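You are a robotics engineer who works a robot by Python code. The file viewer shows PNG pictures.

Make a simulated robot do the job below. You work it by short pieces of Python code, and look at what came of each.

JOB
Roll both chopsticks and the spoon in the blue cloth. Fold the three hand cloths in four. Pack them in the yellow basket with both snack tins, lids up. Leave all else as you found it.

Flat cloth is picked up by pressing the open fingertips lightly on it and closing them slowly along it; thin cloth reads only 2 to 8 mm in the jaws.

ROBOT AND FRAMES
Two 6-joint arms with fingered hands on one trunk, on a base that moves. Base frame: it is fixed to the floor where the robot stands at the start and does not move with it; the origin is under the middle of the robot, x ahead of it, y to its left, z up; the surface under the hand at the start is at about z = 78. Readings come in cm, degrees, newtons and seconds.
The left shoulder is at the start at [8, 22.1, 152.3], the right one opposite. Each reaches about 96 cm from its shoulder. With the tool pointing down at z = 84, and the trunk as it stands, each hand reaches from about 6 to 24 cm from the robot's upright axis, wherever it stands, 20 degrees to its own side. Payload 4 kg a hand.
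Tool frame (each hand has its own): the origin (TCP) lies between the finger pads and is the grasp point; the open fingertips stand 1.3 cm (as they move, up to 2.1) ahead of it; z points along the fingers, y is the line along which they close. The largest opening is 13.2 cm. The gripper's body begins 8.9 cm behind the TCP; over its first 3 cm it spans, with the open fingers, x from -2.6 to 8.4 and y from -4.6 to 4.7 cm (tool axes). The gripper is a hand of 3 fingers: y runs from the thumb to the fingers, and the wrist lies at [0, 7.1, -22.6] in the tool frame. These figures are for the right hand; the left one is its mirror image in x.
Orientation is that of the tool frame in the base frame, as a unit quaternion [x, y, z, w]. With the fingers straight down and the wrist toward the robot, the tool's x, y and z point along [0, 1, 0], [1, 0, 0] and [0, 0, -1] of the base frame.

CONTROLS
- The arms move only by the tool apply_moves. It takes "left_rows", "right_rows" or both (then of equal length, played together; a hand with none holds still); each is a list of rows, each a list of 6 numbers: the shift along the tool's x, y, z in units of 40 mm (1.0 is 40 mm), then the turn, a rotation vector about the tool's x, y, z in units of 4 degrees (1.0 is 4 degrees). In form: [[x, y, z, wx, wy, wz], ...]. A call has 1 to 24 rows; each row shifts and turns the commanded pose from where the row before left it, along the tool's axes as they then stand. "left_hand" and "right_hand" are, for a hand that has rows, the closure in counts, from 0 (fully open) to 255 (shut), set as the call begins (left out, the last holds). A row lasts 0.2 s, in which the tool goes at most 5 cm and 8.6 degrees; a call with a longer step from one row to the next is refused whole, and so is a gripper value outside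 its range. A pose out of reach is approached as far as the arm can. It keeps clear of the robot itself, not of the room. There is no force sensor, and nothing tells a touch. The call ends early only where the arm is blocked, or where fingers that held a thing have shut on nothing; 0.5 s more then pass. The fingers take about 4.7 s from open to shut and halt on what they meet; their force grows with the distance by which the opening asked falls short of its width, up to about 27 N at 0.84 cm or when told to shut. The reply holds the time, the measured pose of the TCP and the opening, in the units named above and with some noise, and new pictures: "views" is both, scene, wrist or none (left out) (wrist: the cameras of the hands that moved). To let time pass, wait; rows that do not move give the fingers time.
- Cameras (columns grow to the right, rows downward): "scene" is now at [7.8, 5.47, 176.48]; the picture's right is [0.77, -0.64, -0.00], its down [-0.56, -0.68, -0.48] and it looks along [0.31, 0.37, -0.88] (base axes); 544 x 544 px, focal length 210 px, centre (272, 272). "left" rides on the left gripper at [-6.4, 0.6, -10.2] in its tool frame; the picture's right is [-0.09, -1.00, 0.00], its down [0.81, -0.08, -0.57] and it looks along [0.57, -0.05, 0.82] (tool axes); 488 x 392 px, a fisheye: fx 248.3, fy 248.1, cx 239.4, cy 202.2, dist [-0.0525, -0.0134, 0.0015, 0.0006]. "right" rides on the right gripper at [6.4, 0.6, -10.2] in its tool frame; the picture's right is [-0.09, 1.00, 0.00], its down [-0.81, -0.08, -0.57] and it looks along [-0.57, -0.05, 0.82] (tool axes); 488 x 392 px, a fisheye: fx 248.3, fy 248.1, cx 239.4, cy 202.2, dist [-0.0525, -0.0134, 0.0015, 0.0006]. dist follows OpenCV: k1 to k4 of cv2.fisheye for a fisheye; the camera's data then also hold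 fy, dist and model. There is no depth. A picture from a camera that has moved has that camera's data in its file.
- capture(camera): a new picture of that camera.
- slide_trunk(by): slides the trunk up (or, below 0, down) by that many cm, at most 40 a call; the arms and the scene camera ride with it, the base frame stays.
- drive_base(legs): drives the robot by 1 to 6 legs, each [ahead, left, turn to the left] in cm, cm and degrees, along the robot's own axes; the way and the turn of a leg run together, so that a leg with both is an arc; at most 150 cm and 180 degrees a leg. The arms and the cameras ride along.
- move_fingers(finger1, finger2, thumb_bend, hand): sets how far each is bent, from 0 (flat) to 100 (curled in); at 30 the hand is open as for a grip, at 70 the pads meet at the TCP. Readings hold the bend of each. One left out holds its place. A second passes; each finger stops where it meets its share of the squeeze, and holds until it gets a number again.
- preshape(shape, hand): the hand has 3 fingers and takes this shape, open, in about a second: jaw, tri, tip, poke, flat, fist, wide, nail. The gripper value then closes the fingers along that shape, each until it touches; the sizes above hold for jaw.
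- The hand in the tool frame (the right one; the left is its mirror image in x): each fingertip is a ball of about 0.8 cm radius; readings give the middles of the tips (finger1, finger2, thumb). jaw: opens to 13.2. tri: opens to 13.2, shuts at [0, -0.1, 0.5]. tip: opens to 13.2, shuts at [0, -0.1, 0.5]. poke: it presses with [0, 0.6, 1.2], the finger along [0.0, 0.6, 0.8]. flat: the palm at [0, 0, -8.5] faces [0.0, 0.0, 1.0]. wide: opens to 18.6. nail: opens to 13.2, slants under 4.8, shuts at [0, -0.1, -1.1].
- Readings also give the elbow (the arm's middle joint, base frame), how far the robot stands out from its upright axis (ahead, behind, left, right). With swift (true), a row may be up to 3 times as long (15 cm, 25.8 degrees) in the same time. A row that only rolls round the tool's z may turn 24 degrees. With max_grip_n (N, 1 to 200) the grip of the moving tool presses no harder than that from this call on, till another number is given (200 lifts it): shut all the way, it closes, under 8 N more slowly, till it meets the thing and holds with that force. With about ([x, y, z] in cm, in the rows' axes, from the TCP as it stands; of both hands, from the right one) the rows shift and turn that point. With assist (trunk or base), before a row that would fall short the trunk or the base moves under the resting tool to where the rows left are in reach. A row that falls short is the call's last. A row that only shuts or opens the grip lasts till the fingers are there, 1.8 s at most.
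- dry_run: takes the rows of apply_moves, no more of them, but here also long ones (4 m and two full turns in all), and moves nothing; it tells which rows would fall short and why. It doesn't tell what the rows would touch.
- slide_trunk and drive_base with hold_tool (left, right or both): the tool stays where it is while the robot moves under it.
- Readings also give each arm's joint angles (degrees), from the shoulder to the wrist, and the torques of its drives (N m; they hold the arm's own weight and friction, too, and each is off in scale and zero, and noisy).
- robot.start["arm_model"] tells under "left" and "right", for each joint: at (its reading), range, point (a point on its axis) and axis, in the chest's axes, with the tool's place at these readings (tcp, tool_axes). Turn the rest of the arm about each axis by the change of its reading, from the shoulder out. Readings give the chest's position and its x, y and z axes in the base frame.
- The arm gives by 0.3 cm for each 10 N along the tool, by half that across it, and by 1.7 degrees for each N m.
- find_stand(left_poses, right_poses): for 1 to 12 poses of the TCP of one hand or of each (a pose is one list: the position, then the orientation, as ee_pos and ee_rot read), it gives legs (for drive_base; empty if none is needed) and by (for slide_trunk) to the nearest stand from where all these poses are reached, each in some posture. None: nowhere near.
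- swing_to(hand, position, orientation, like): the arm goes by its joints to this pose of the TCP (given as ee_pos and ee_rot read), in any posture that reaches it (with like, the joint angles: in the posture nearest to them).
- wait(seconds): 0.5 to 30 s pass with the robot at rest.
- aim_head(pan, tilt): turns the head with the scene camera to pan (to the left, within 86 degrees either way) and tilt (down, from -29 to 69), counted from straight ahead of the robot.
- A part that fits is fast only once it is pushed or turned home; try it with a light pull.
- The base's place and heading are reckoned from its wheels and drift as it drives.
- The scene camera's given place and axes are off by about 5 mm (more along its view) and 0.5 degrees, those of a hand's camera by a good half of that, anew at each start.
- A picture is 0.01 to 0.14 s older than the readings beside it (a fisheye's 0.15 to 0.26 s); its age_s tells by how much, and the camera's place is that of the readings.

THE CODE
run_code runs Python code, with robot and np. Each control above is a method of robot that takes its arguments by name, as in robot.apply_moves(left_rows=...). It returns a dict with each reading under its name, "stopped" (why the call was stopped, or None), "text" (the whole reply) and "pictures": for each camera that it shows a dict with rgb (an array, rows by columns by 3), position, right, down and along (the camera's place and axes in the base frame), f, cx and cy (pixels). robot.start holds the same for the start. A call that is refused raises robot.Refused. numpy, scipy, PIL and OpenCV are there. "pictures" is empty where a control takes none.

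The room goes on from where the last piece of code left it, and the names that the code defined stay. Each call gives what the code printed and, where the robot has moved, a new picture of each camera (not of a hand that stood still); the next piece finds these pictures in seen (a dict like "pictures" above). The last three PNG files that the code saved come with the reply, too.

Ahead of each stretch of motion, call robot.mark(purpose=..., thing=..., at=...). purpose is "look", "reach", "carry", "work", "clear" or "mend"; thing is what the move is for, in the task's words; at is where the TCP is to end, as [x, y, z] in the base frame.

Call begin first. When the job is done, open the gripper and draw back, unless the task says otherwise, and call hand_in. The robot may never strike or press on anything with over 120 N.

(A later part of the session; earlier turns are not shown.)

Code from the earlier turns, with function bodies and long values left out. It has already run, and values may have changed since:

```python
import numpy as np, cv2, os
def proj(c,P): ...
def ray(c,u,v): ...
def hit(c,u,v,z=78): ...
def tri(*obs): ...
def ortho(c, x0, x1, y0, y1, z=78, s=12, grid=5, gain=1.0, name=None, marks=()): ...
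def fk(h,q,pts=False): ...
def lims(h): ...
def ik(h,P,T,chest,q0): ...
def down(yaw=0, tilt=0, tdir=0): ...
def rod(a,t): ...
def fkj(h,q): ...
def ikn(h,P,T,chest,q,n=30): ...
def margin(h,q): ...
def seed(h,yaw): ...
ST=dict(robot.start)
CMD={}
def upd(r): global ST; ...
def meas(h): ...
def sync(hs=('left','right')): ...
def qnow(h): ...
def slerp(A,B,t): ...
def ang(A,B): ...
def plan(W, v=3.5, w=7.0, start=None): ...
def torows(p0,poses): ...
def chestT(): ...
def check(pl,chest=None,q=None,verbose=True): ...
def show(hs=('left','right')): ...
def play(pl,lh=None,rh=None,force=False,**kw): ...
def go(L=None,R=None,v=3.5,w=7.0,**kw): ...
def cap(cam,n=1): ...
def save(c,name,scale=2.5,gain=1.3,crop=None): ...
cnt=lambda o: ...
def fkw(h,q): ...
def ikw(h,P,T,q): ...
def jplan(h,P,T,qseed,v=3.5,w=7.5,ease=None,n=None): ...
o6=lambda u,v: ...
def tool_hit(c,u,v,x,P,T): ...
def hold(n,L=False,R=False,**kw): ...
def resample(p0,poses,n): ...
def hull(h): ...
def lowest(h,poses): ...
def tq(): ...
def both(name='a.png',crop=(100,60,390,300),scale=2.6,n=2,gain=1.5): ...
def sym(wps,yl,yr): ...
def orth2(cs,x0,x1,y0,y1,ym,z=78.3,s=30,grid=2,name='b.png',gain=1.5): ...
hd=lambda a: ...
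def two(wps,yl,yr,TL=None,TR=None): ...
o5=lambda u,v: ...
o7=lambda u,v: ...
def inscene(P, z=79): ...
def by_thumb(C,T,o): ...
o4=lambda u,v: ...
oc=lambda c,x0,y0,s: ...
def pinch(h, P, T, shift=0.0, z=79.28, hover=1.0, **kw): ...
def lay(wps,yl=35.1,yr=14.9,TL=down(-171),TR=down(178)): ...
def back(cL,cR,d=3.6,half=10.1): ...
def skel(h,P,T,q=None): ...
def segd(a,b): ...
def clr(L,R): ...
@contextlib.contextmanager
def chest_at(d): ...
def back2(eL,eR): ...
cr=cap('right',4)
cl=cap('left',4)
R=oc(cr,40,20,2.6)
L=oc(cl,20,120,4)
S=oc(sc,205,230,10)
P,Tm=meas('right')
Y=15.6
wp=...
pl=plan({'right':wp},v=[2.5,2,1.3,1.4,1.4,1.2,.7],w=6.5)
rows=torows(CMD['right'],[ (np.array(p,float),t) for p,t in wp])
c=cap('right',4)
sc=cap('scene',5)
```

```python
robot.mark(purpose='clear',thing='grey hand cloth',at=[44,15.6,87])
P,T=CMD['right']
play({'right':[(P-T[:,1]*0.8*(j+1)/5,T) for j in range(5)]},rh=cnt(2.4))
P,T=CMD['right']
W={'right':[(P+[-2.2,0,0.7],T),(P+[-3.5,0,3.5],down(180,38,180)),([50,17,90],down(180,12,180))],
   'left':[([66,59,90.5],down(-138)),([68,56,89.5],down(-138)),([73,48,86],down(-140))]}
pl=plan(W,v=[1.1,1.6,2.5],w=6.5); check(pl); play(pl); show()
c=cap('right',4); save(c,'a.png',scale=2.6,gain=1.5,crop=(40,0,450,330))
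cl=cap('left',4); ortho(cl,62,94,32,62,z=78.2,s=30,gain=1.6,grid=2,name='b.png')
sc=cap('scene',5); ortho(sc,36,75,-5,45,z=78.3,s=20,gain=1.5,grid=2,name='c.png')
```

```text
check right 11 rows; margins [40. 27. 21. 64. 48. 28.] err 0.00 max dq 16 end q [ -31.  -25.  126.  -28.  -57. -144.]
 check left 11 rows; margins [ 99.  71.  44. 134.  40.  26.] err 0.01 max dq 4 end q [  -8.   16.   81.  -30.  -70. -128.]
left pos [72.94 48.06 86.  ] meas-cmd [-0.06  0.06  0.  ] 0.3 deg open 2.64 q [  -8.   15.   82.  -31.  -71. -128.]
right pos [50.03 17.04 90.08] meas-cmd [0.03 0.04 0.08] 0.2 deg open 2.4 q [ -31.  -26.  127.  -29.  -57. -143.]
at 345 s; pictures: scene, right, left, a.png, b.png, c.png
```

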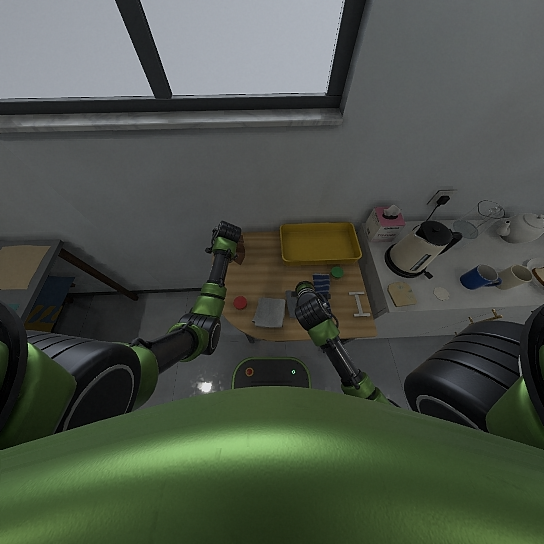

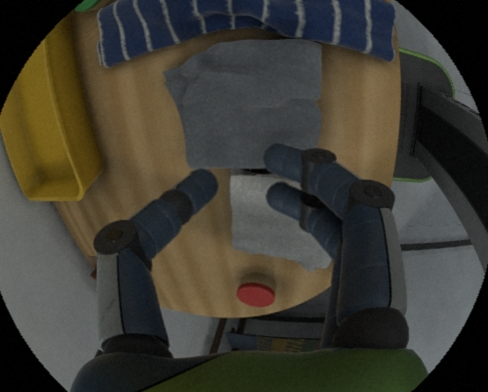

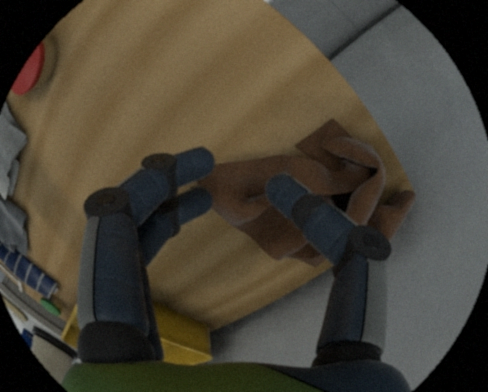

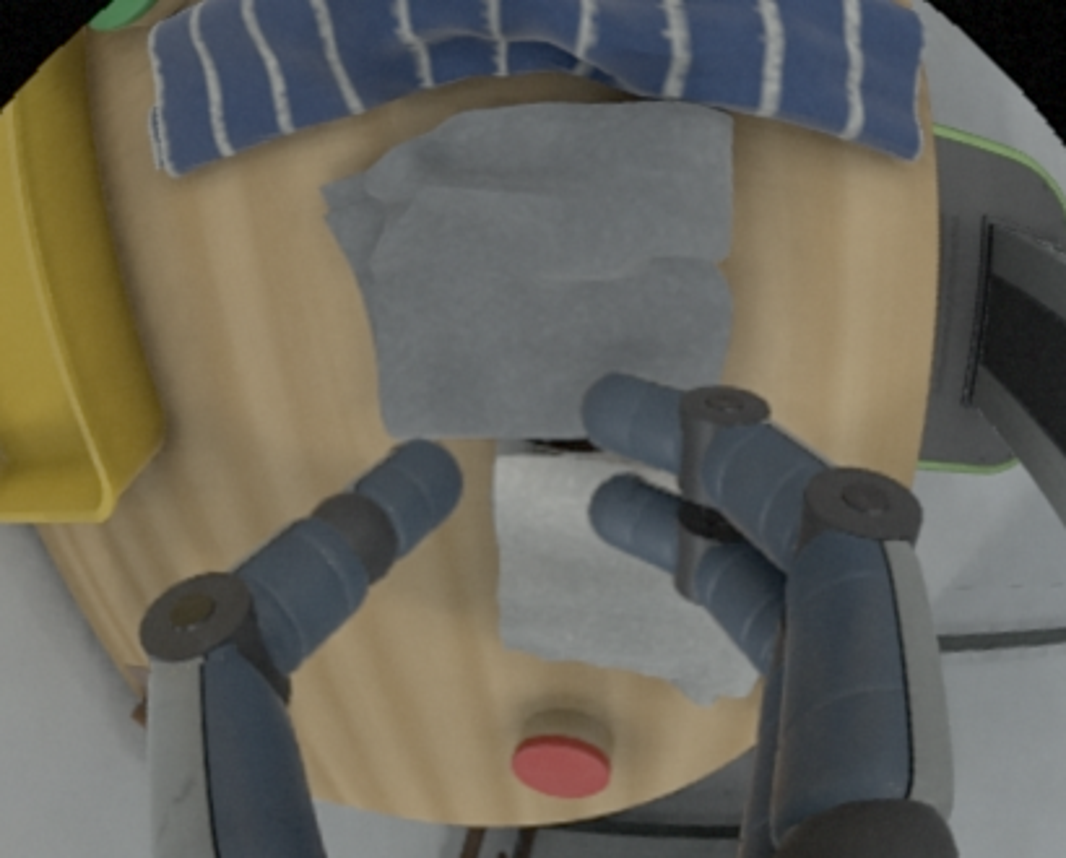

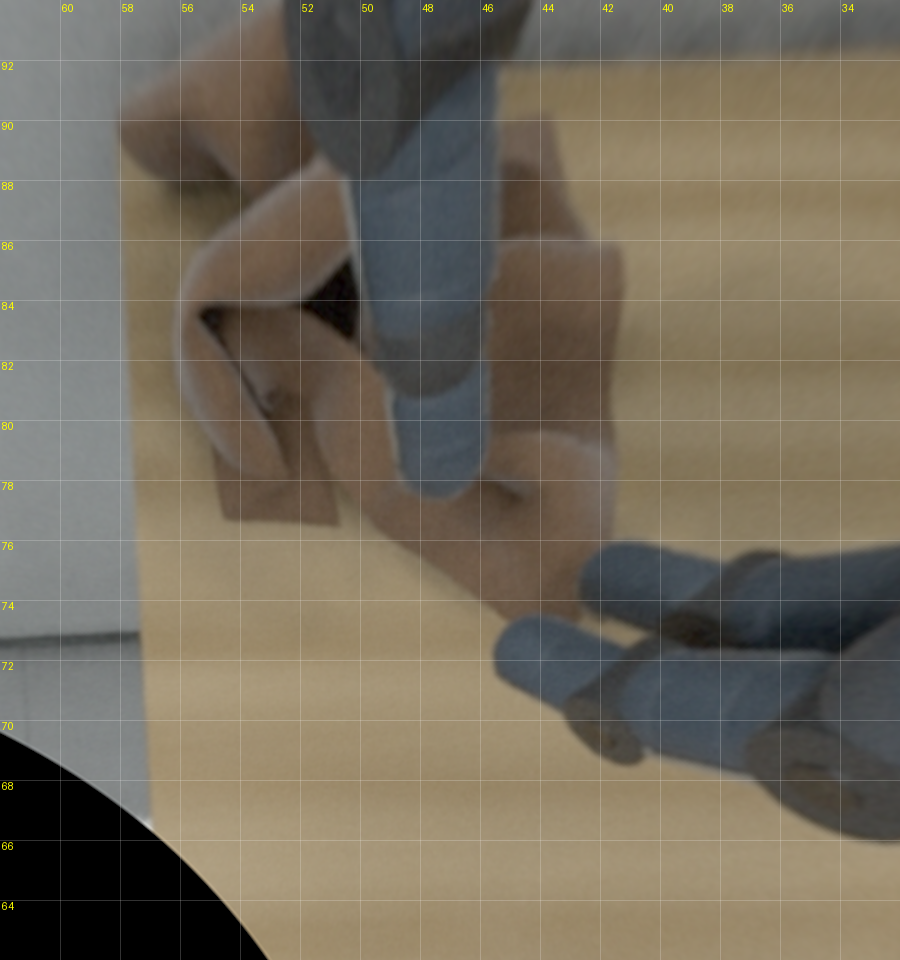

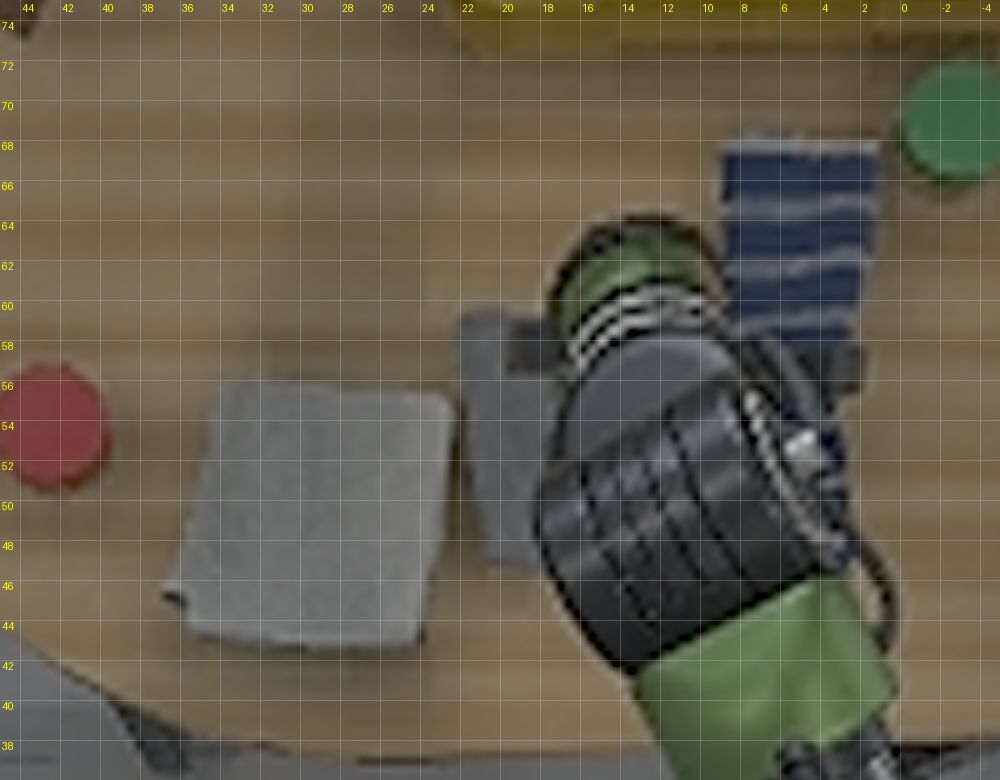

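```python
c=cap('right',6); ortho(c,40,66,4,38,z=78.8,s=32,gain=1.7,grid=2,name='a.png')
cl=cap('left',6); save(cl,'b.png',scale=4.2,gain=1.7,crop=(170,100,430,290))
sc=cap('scene',6); ortho(sc,62,94,32,62,z=78.2,s=30,gain=1.8,grid=2,name='c.png')
```

```text
at 345 s; pictures: a.png, b.png, c.png
```

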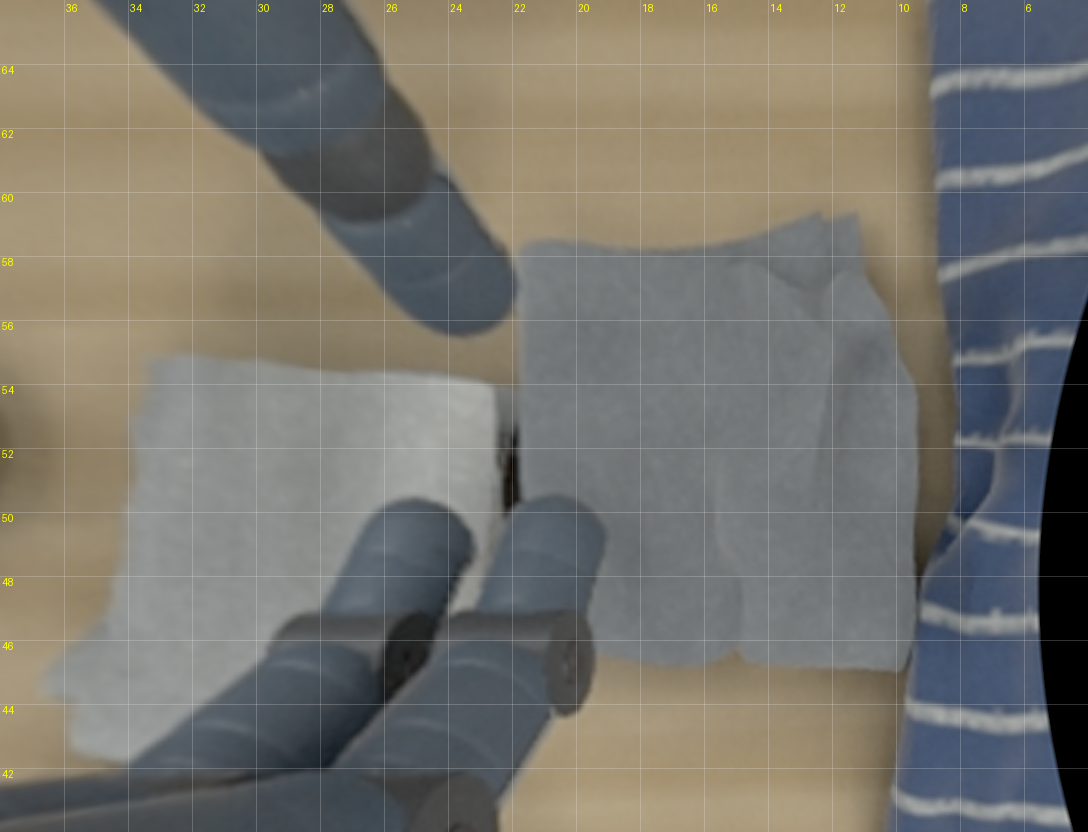

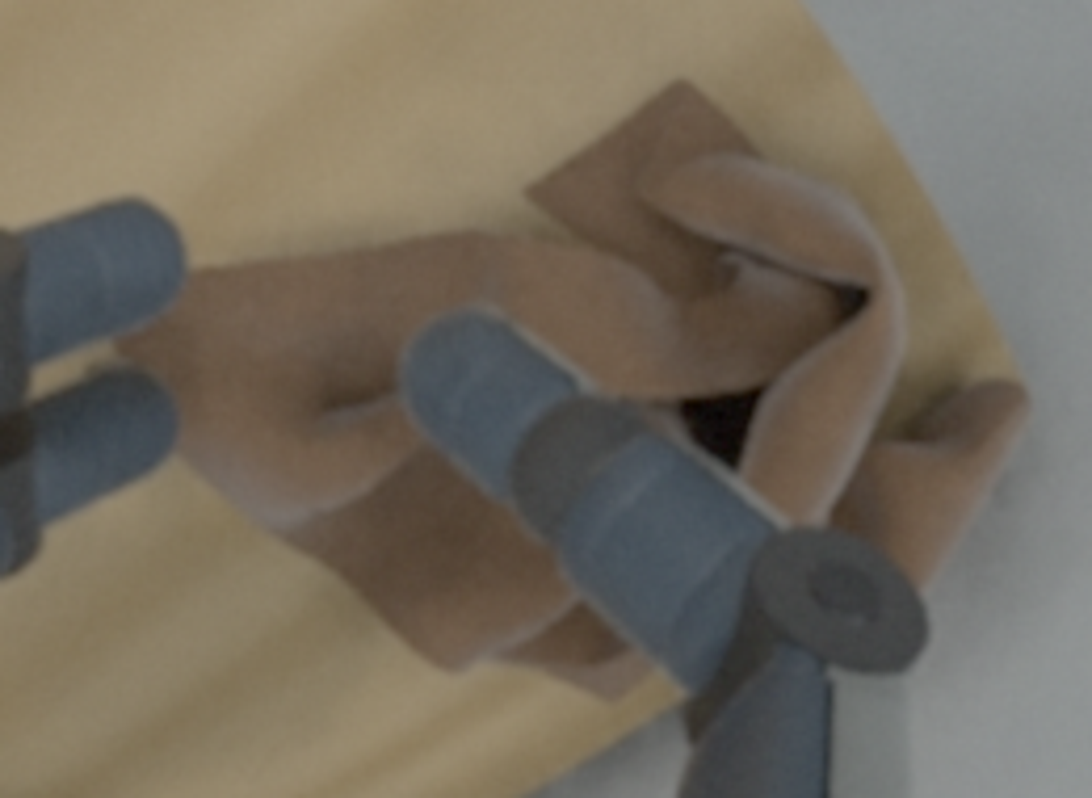

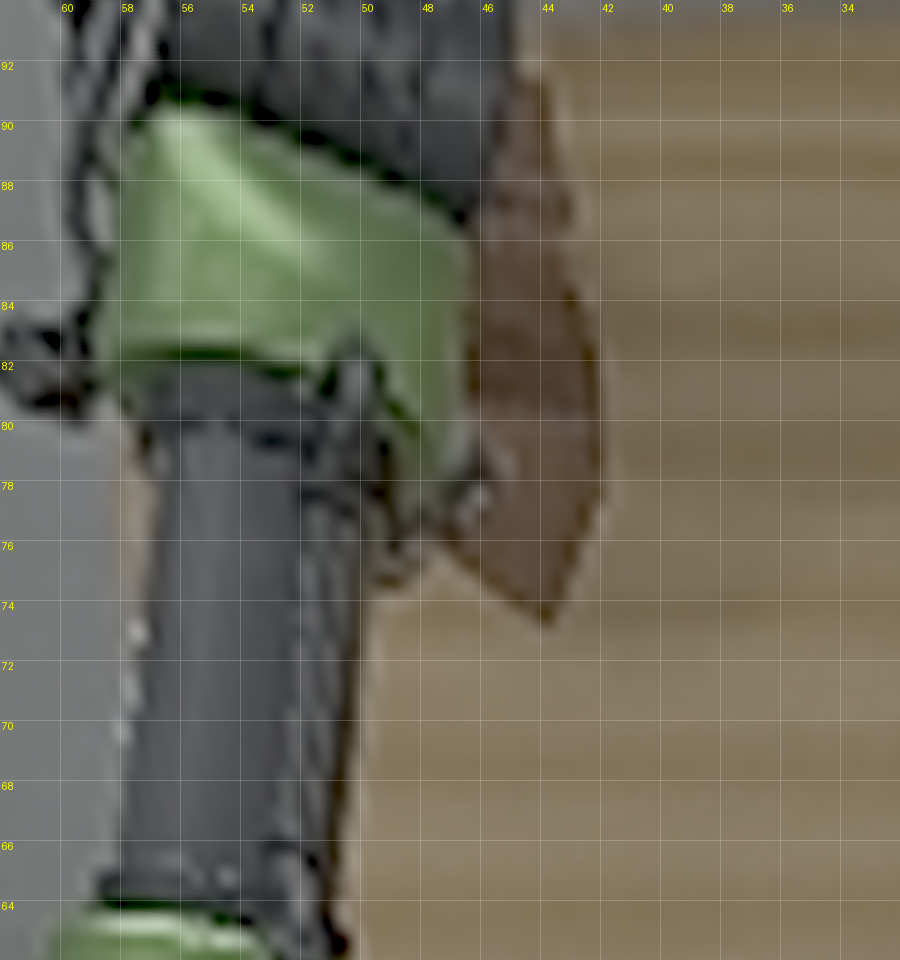

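```python
Lc=oc(cl,170,100,4.2)
for z in (78.1,78.6): print([hit(*Lc(*p),z).round(1) for p in ((113,348),(190,268),(470,232),(180,460),(275,528),(325,415))])
T=down(-124); F=np.array([74.2,43.55,0]); P=F-hd(-124)*(1.32+.86); print(P)
robot.mark(purpose='reach',thing='brown hand cloth: its near corner',at=[P[0],P[1],79.28])
go(L=[([P[0]-.2,P[1],82.3],T)],v=2,w=6)
cl=cap('left',4); ortho(cl,68,84,36,54,z=78.2,s=50,gain=1.7,grid=1,name='b.png',marks=[F+hd(-34)*1.2,F-hd(-34)*1.2,F-hd(-124)*4.36])
```

```text
[array([73.4, 42.6, 78.1]), array([73.3, 45. , 78.1]), array([76.5, 49.4, 78.1]), array([76.2, 41.5, 78.1]), array([79. , 41.6, 78.1]), array([77.6, 44.5, 78.1])]
[array([73.2, 42.9, 78.6]), array([73.1, 45.2, 78.6]), array([76.2, 49.5, 78.6]), array([76. , 41.8, 78.6]), array([78.7, 41.9, 78.6]), array([77.3, 44.7, 78.6])]
[75.41904053 45.35730191  0.        ]
at 346 s; pictures: scene, left, b.png
```

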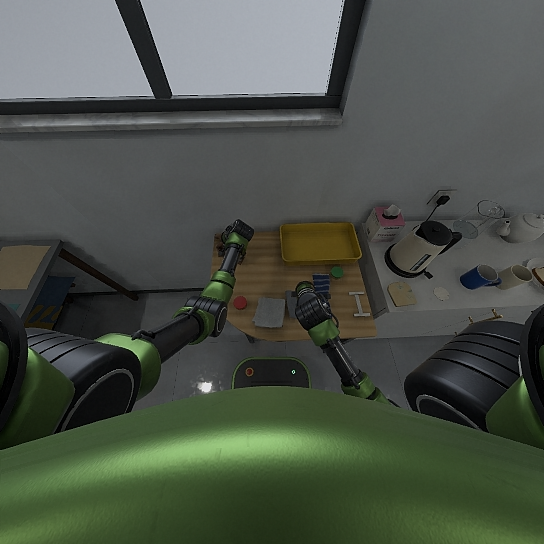

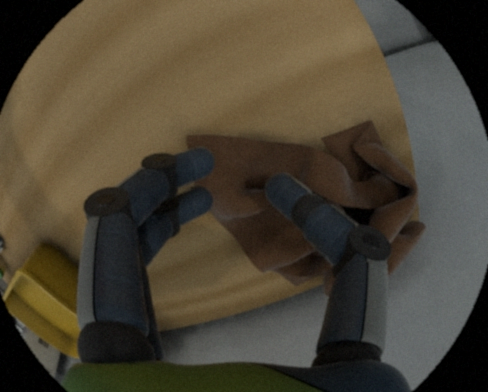

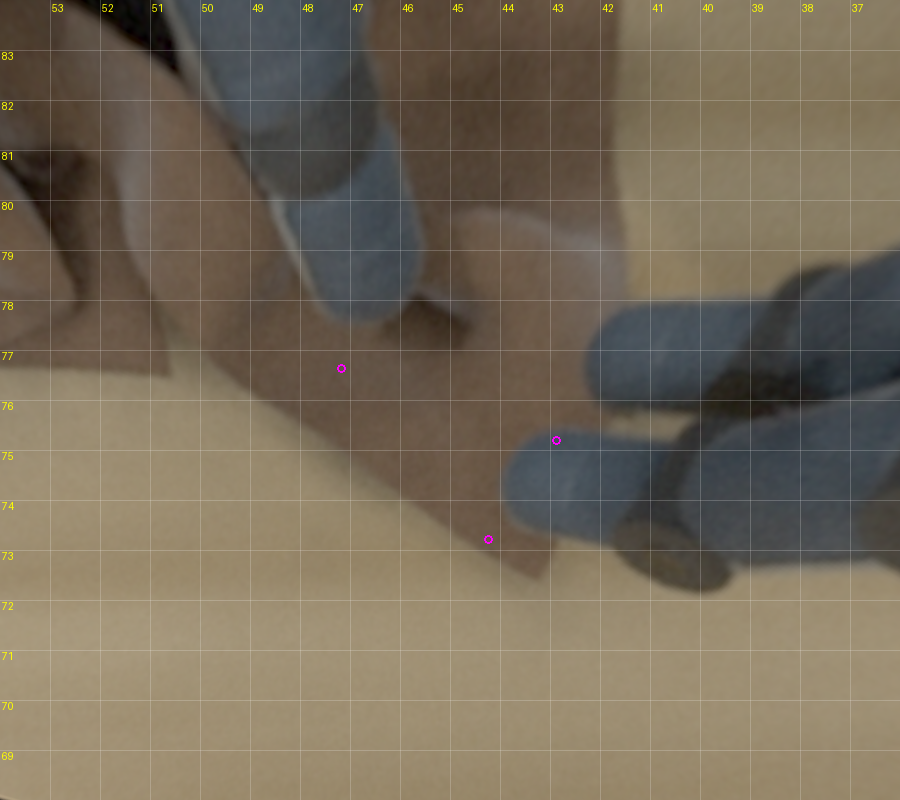

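```python
pinch('left',[75.85,45.1],T,shift=-1.1)
go(L=[(CMD['left'][0]+[-1,-1,3],T)],v=1.0)
print(ST['left_fingertips'],ST['left_opening'])
cl=cap('left',4); save(cl,'b.png',scale=3.4,gain=1.7,crop=(130,80,450,320))
```

```text
left pos [76.53 46.01 79.68] meas-cmd [ 0.06 -0.    0.4 ] 0.4 deg open 0.0 q [ -11.   27.   54.  -40.  -68. -102.]
[[-1.22, 0.84, 0.62], [1.16, 0.72, 0.63], [0.0, -0.74, 0.5]]
[[-1.15, 0.58, 0.63], [1.2, 0.38, 0.5], [0.01, -0.58, 0.33]] 0.0
at 351 s; pictures: scene, left, b.png
```

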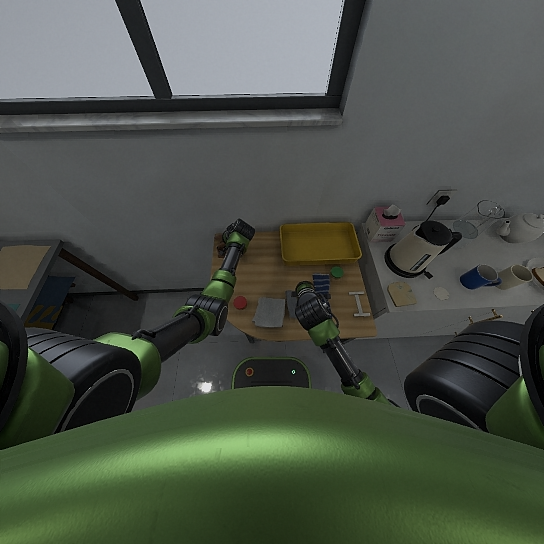

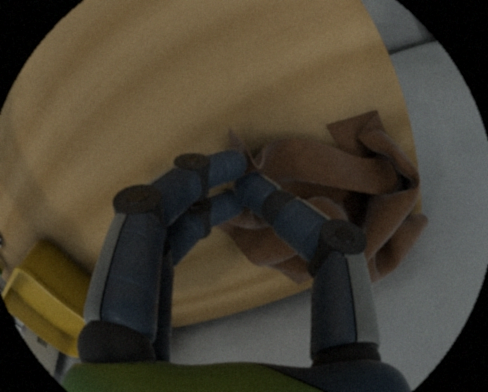

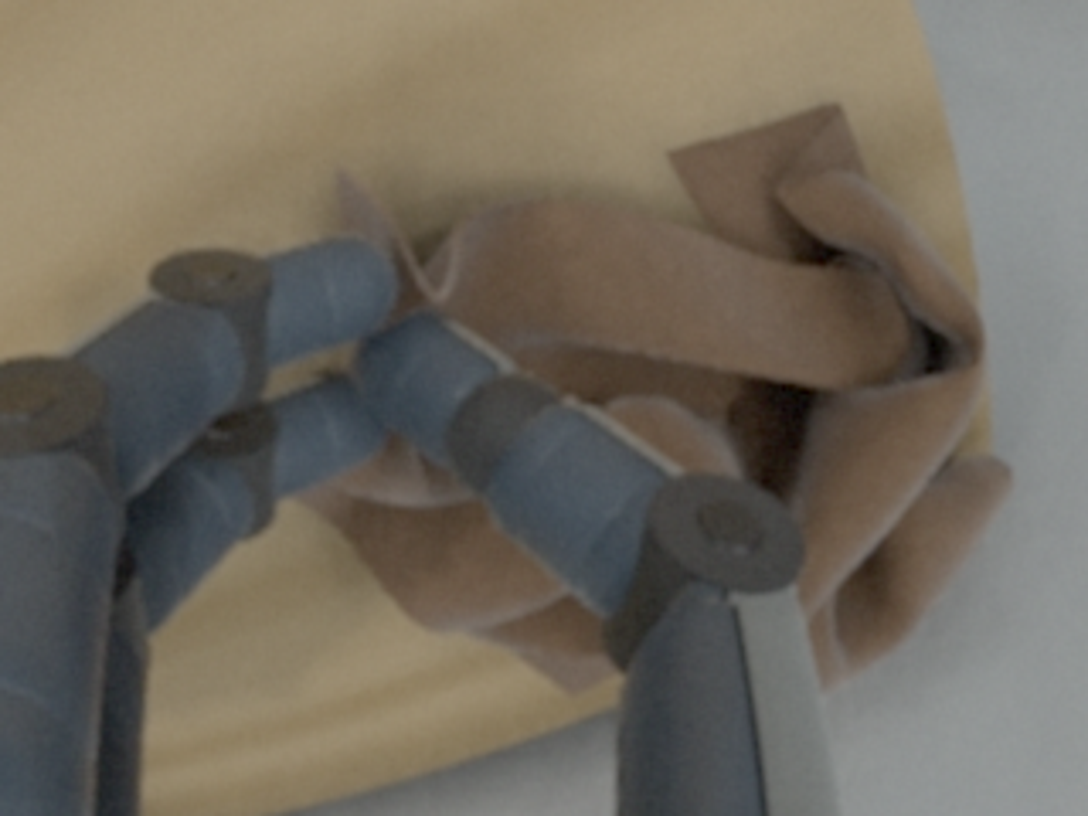

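```python
robot.mark(purpose='carry',thing='brown hand cloth: draw it to the clear patch',at=[59,34,83])
pl=plan({'left':[([70,38,83],down(-128)),([64,33.5,83],down(-135)),([59,33.5,83],down(-145))]},v=1.8); check(pl)
clr(pl['left'][-1],CMD['right'])
play(pl); print(ST['left_fingertips'])
cl=cap('left',4); save(cl,'b.png',scale=3.4,gain=1.7,crop=(130,80,450,350))
sc=cap('scene',6); ortho(sc,52,94,20,62,z=78.2,s=24,gain=1.8,grid=2,name='c.png')
cr=cap('right',4); save(cr,'a.png',scale=3.4,gain=1.7,crop=(40,130,340,370))
```

```text
check left 13 rows; margins [ 75.  68.  53. 125.  32.  60.] err 0.00 max dq 4 end q [ -32.    2.   94.  -37.  -80. -112.]
qL [ -32.    2.   94.  -37.  -80. -112.] m 35.0 e0.0 qR [ -31.  -25.  126.  -29.  -57. -144.] m 21.0 e0.0 [(np.float64(14.9), 'body', 'fing'), (np.float64(15.0), 'fore', 'fing'), (np.float64(15.0), 'wrist', 'fing')]
[[-1.15, 0.58, 0.63], [1.2, 0.38, 0.5], [0.01, -0.58, 0.33]]
at 354 s; pictures: scene, left, b.png, c.png, a.png
```

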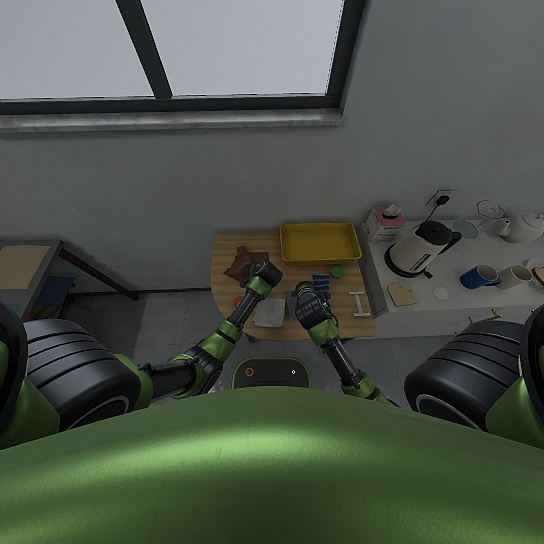

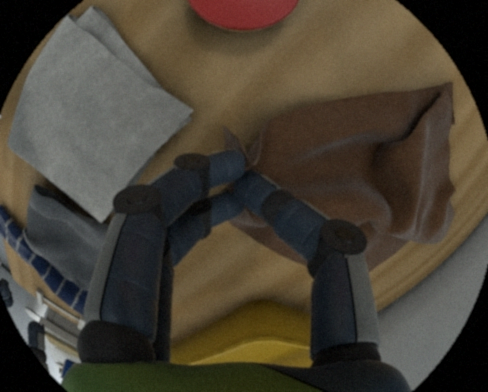

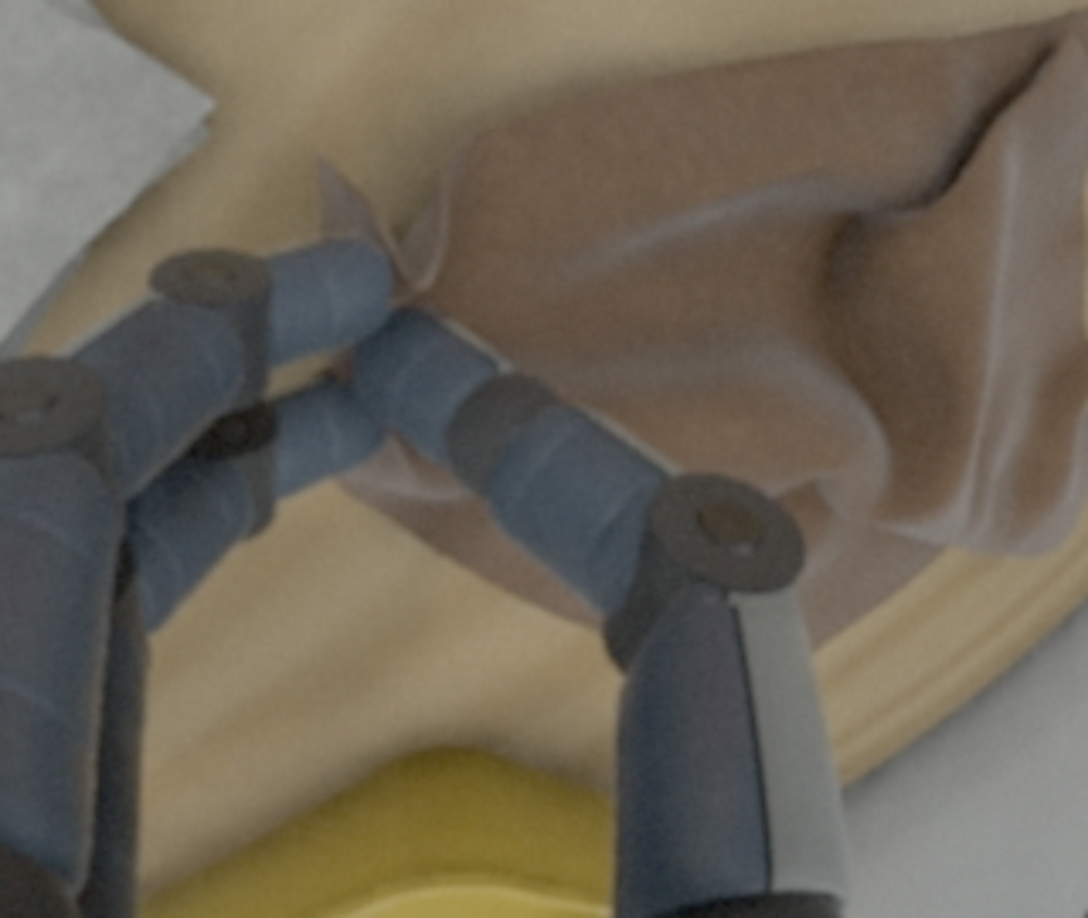

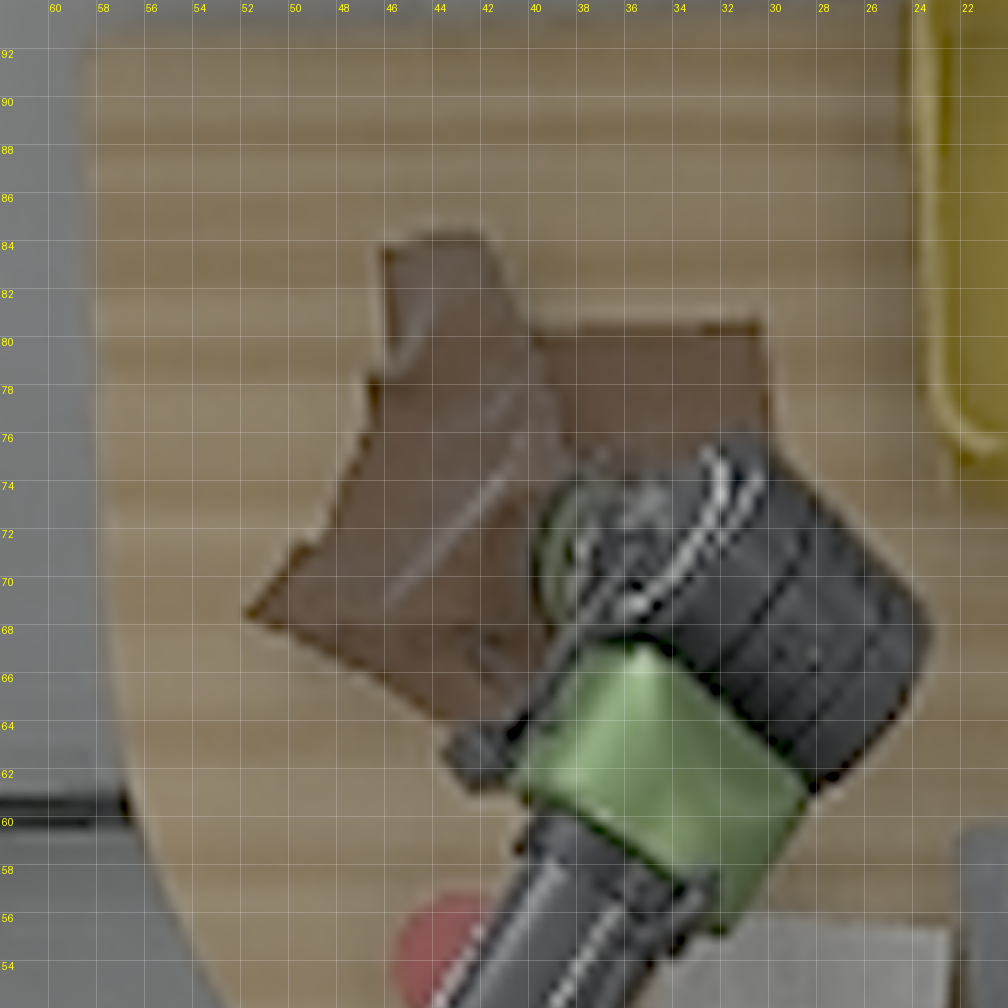

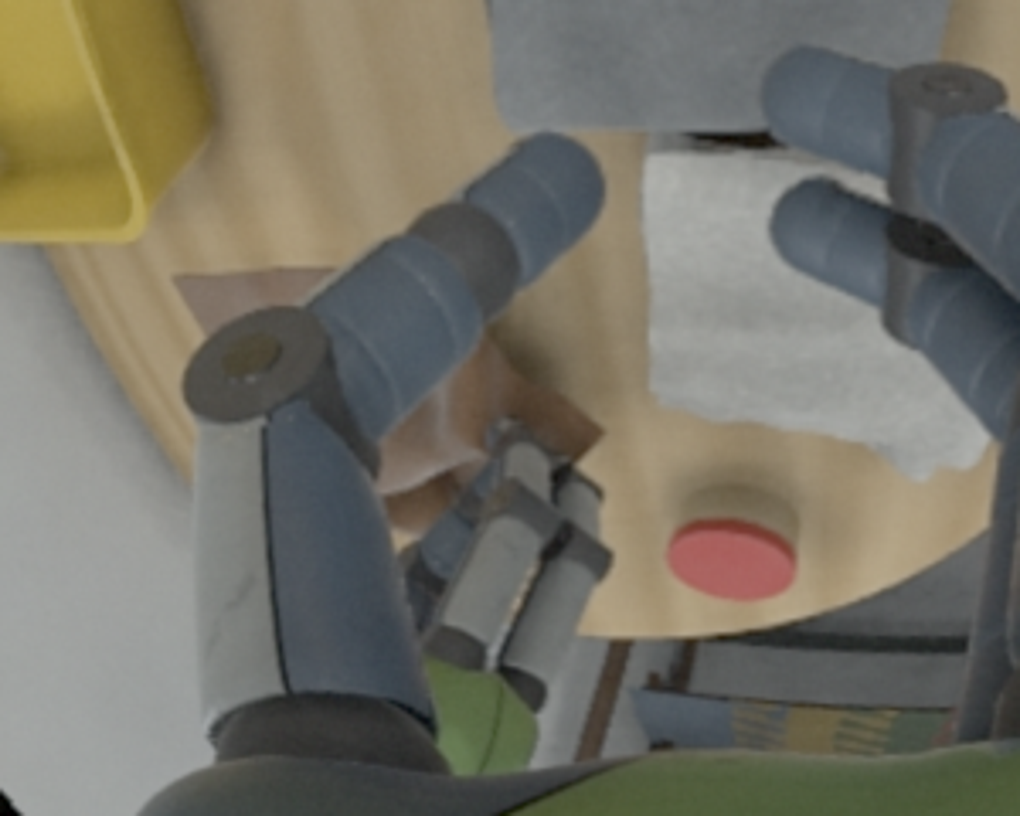

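```python
robot.mark(purpose='reach',thing='brown hand cloth: turn its edge toward me, right hand to the second corner',at=[69,31,87])
W={'left':[([57.5,42,86],down(-152)),([58,53,85],down(-160))],'right':[([58,20,90],down(184,5,180)),([68,31,87.5],down(198))]}
pl=plan(W,v=[1.9,2.0]); check(pl)
for i in range(0,len(pl['left']),3): clr(pl['left'][i],pl['right'][i])
play(pl,rh=cnt(2.7)); print(ST['left_fingertips'])
cs=both('b.png',crop=None,scale=1.7,n=3)
ortho(cs['right'],56,88,24,56,z=78.2,s=30,gain=1.7,grid=2,name='a.png')
sc=cap('scene',6); ortho(sc,52,94,20,62,z=78.2,s=24,gain=1.8,grid=2,name='c.png')
```

```text
check left 13 rows; margins [ 78.  56.  38. 128.  36.  14.] err 0.00 max dq 4 end q [   1.  -10.  109.  -14.  -62. -158.]
 check right 13 rows; margins [ 78.  44.  23. 139.  50.   4.] err 0.00 max dq 5 end q [ -29.   15.   85.   -8.  -60. -168.]
qL [ -29.   -0.   97.  -36.  -79. -115.] m 36.0 e0.0 qR [ -29.  -22.  124.  -25.  -58. -147.] m 23.0 e0.0 [(np.float64(15.5), 'body', 'fing'), (np.float64(15.6), 'body', 'body'), (np.float64(15.6), 'fore', 'body')]
qL [ -22.   -5.  105.  -31.  -75. -127.] m 40.0 e0.0 qR [ -26.  -11.  117.  -18.  -63. -156.] m 16.0 e0.0 [(np.float64(17.8), 'body', 'body'), (np.float64(17.8), 'fore', 'body'), (np.float64(17.8), 'wrist', 'body')]
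qL [ -15.   -8.  109.  -26.  -70. -137.] m 35.0 e0.0 qR [ -26.   -2.  108.  -14.  -64. -160.] m 12.0 e0.0 [(np.float64(19.8), 'body', 'body'), (np.float64(19.8), 'fore', 'body'), (np.float64(19.8), 'wrist', 'body')]
qL [  -7.  -10.  109.  -21.  -66. -147.] m 25.0 e0.0 qR [ -28.    6.   97.  -11.  -63. -164.] m 8.0 e0.0 [(np.float64(21.6), 'body', 'body'), (np.float64(21.6), 'fore', 'body'), (np.float64(21.6), 'wrist', 'body')]
qL [   1.  -10.  109.  -14.  -62. -158.] m 14.0 e0.0 qR [ -29.   15.   85.   -8.  -60. -168.] m 4.0 e0.0 [(np.float64(24.0), 'body', 'body'), (np.float64(24.0), 'body', 'fore'), (np.float64(24.0), 'body', 'wrist')]
[[-1.15, 0.58, 0.63], [1.2, 0.38, 0.5], [0.01, -0.58, 0.33]]
at 358 s; pictures: scene, right, left, b.png, a.png, c.png
```

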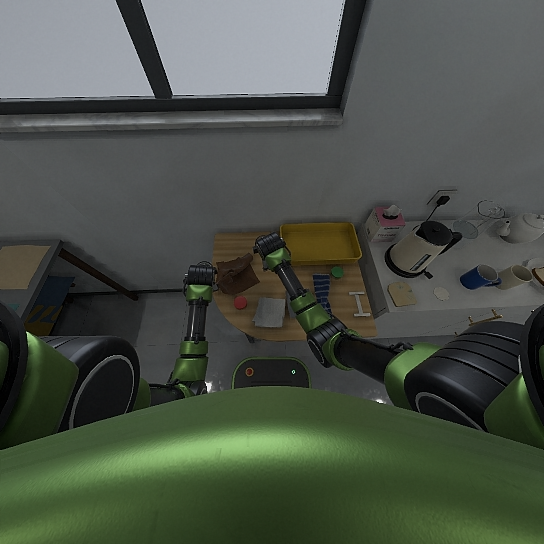

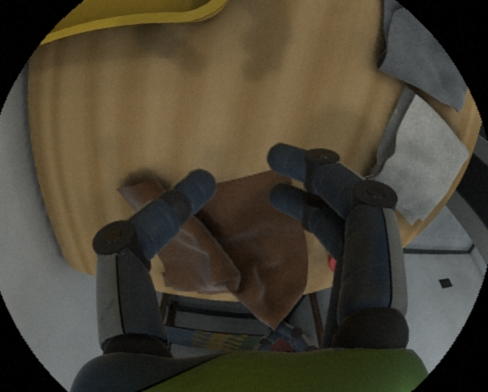

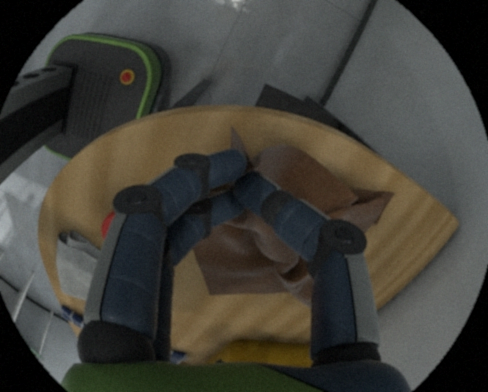

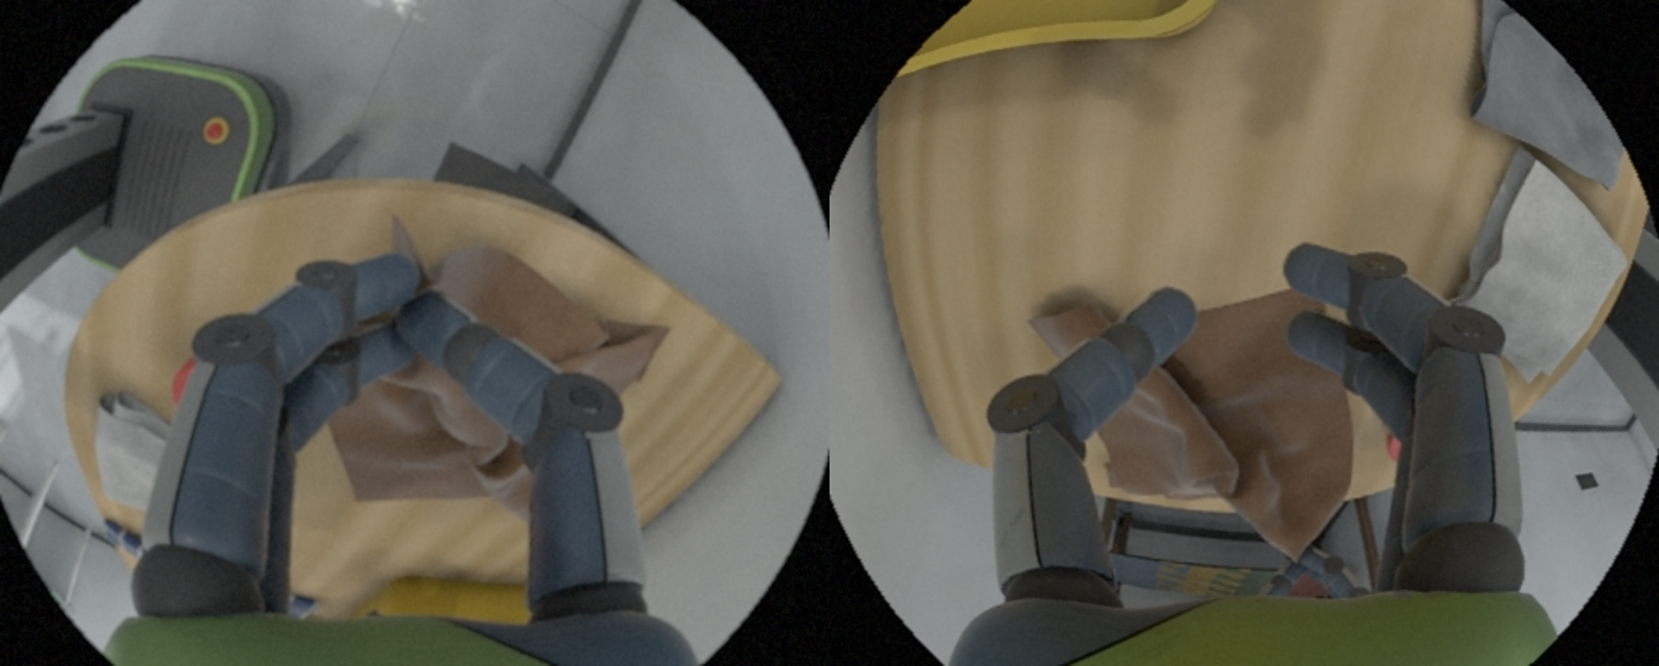

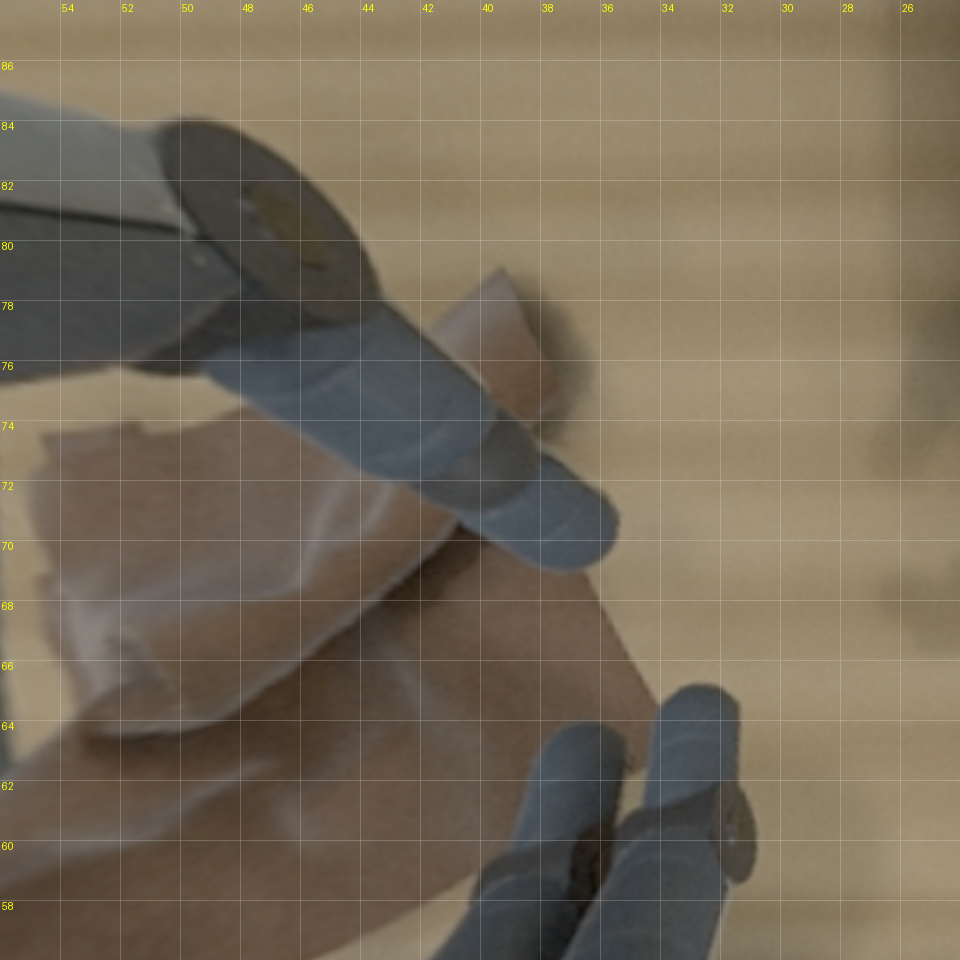

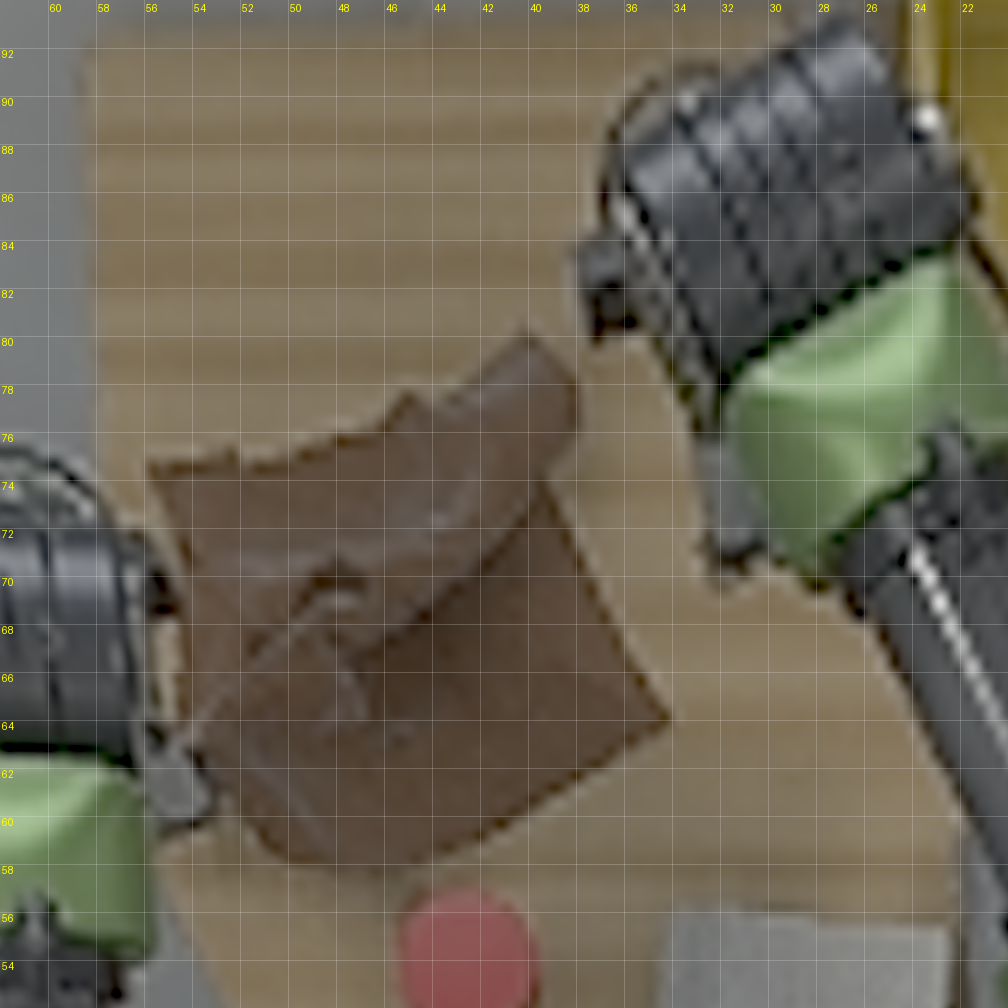

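```python
T=down(205)
robot.mark(purpose='reach',thing='brown hand cloth: second corner',at=[64.7,36.4,79.28])
clr(CMD['left'],([64.7,36.4,79.28],T))
go(R=[([64.7,36.2,82.3],T)],v=2.2)
F=np.array([62.7,35.5,0])
cr=cap('right',4); ortho(cr,56,74,28,46,z=78.15,s=50,gain=1.7,grid=1,name='b.png',marks=[F+hd(115)*1.2,F-hd(115)*1.2,F+hd(25)*4.3]); show(['right'])
```

```text
qL [   1.  -10.  109.  -14.  -62. -158.] m 14.0 e0.0 qR [ -36.   15.   70.   -9.  -47. -166.] m 6.0 e0.0 [(np.float64(17.9), 'fing', 'fing'), (np.float64(18.1), 'fing', 'body'), (np.float64(18.3), 'body', 'body')]
right pos [64.73 36.15 82.34] meas-cmd [ 0.03 -0.05  0.04] 0.1 deg open 2.64 q [ -35.   14.   78.   -8.  -52. -167.]
at 359 s; pictures: scene, right, b.png
```

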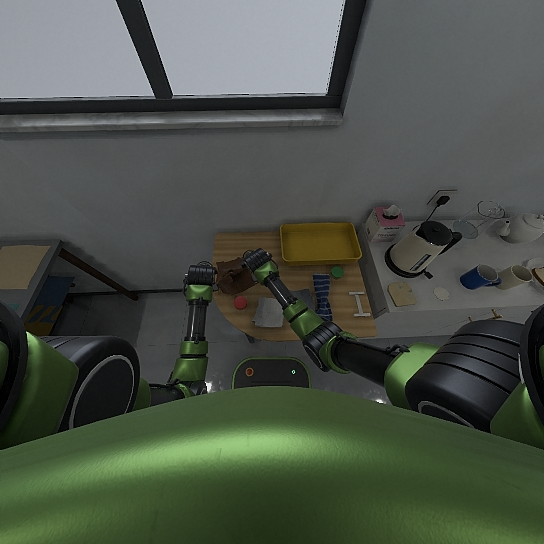

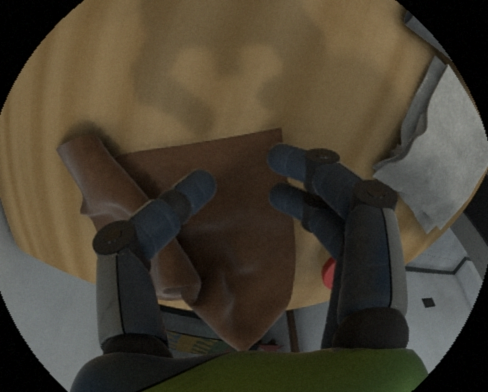

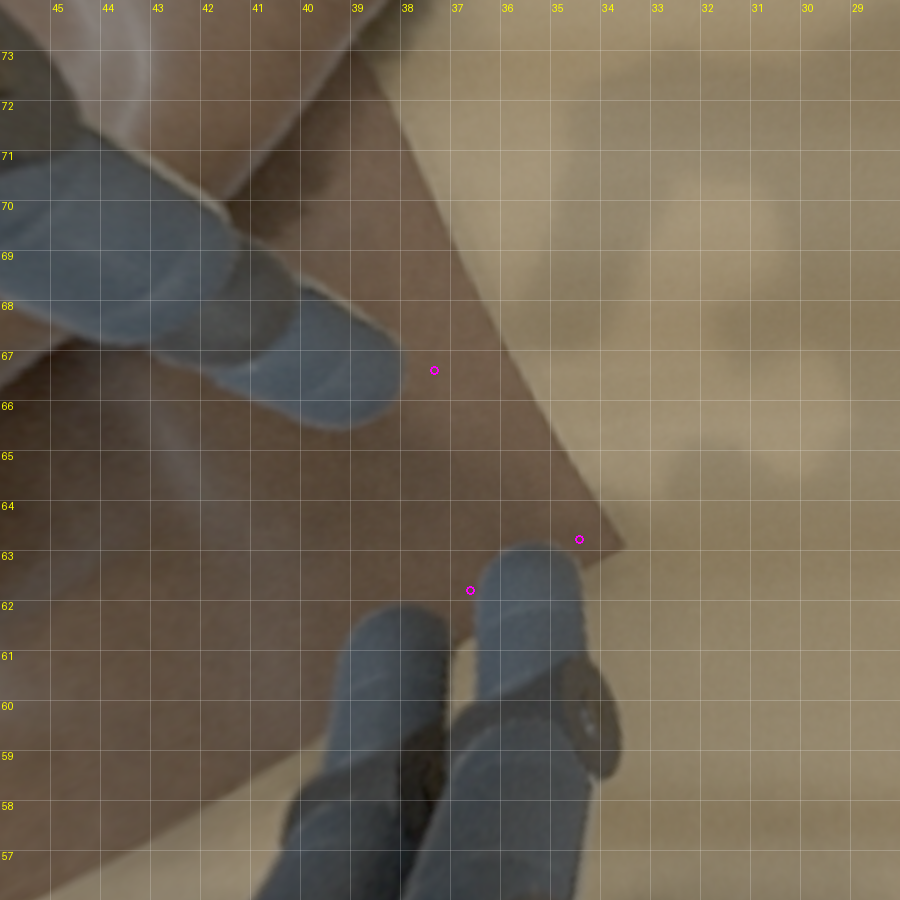

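```python
pinch('right',[64.3,36.5],T,shift=-1.1)
go(R=[(CMD['right'][0]+[0,0,3],T)],v=1.0)
print(ST['right_fingertips'],ST['right_opening'])
cs=both('b.png',crop=(60,40,430,340),scale=2.2,n=2)
```

```text
right pos [65.45 36.97 79.63] meas-cmd [0.15 0.01 0.35] 0.2 deg open 0.0 q [ -36.   16.   70.   -9.  -47. -166.]
[[1.21, 0.87, 0.56], [-1.15, 0.86, 0.58], [0.03, -0.58, 0.62]]
[[1.15, 0.61, 0.44], [-1.19, 0.76, 0.51], [0.05, -0.4, 0.33]] 0.0
at 363 s; pictures: scene, right, b.png
```

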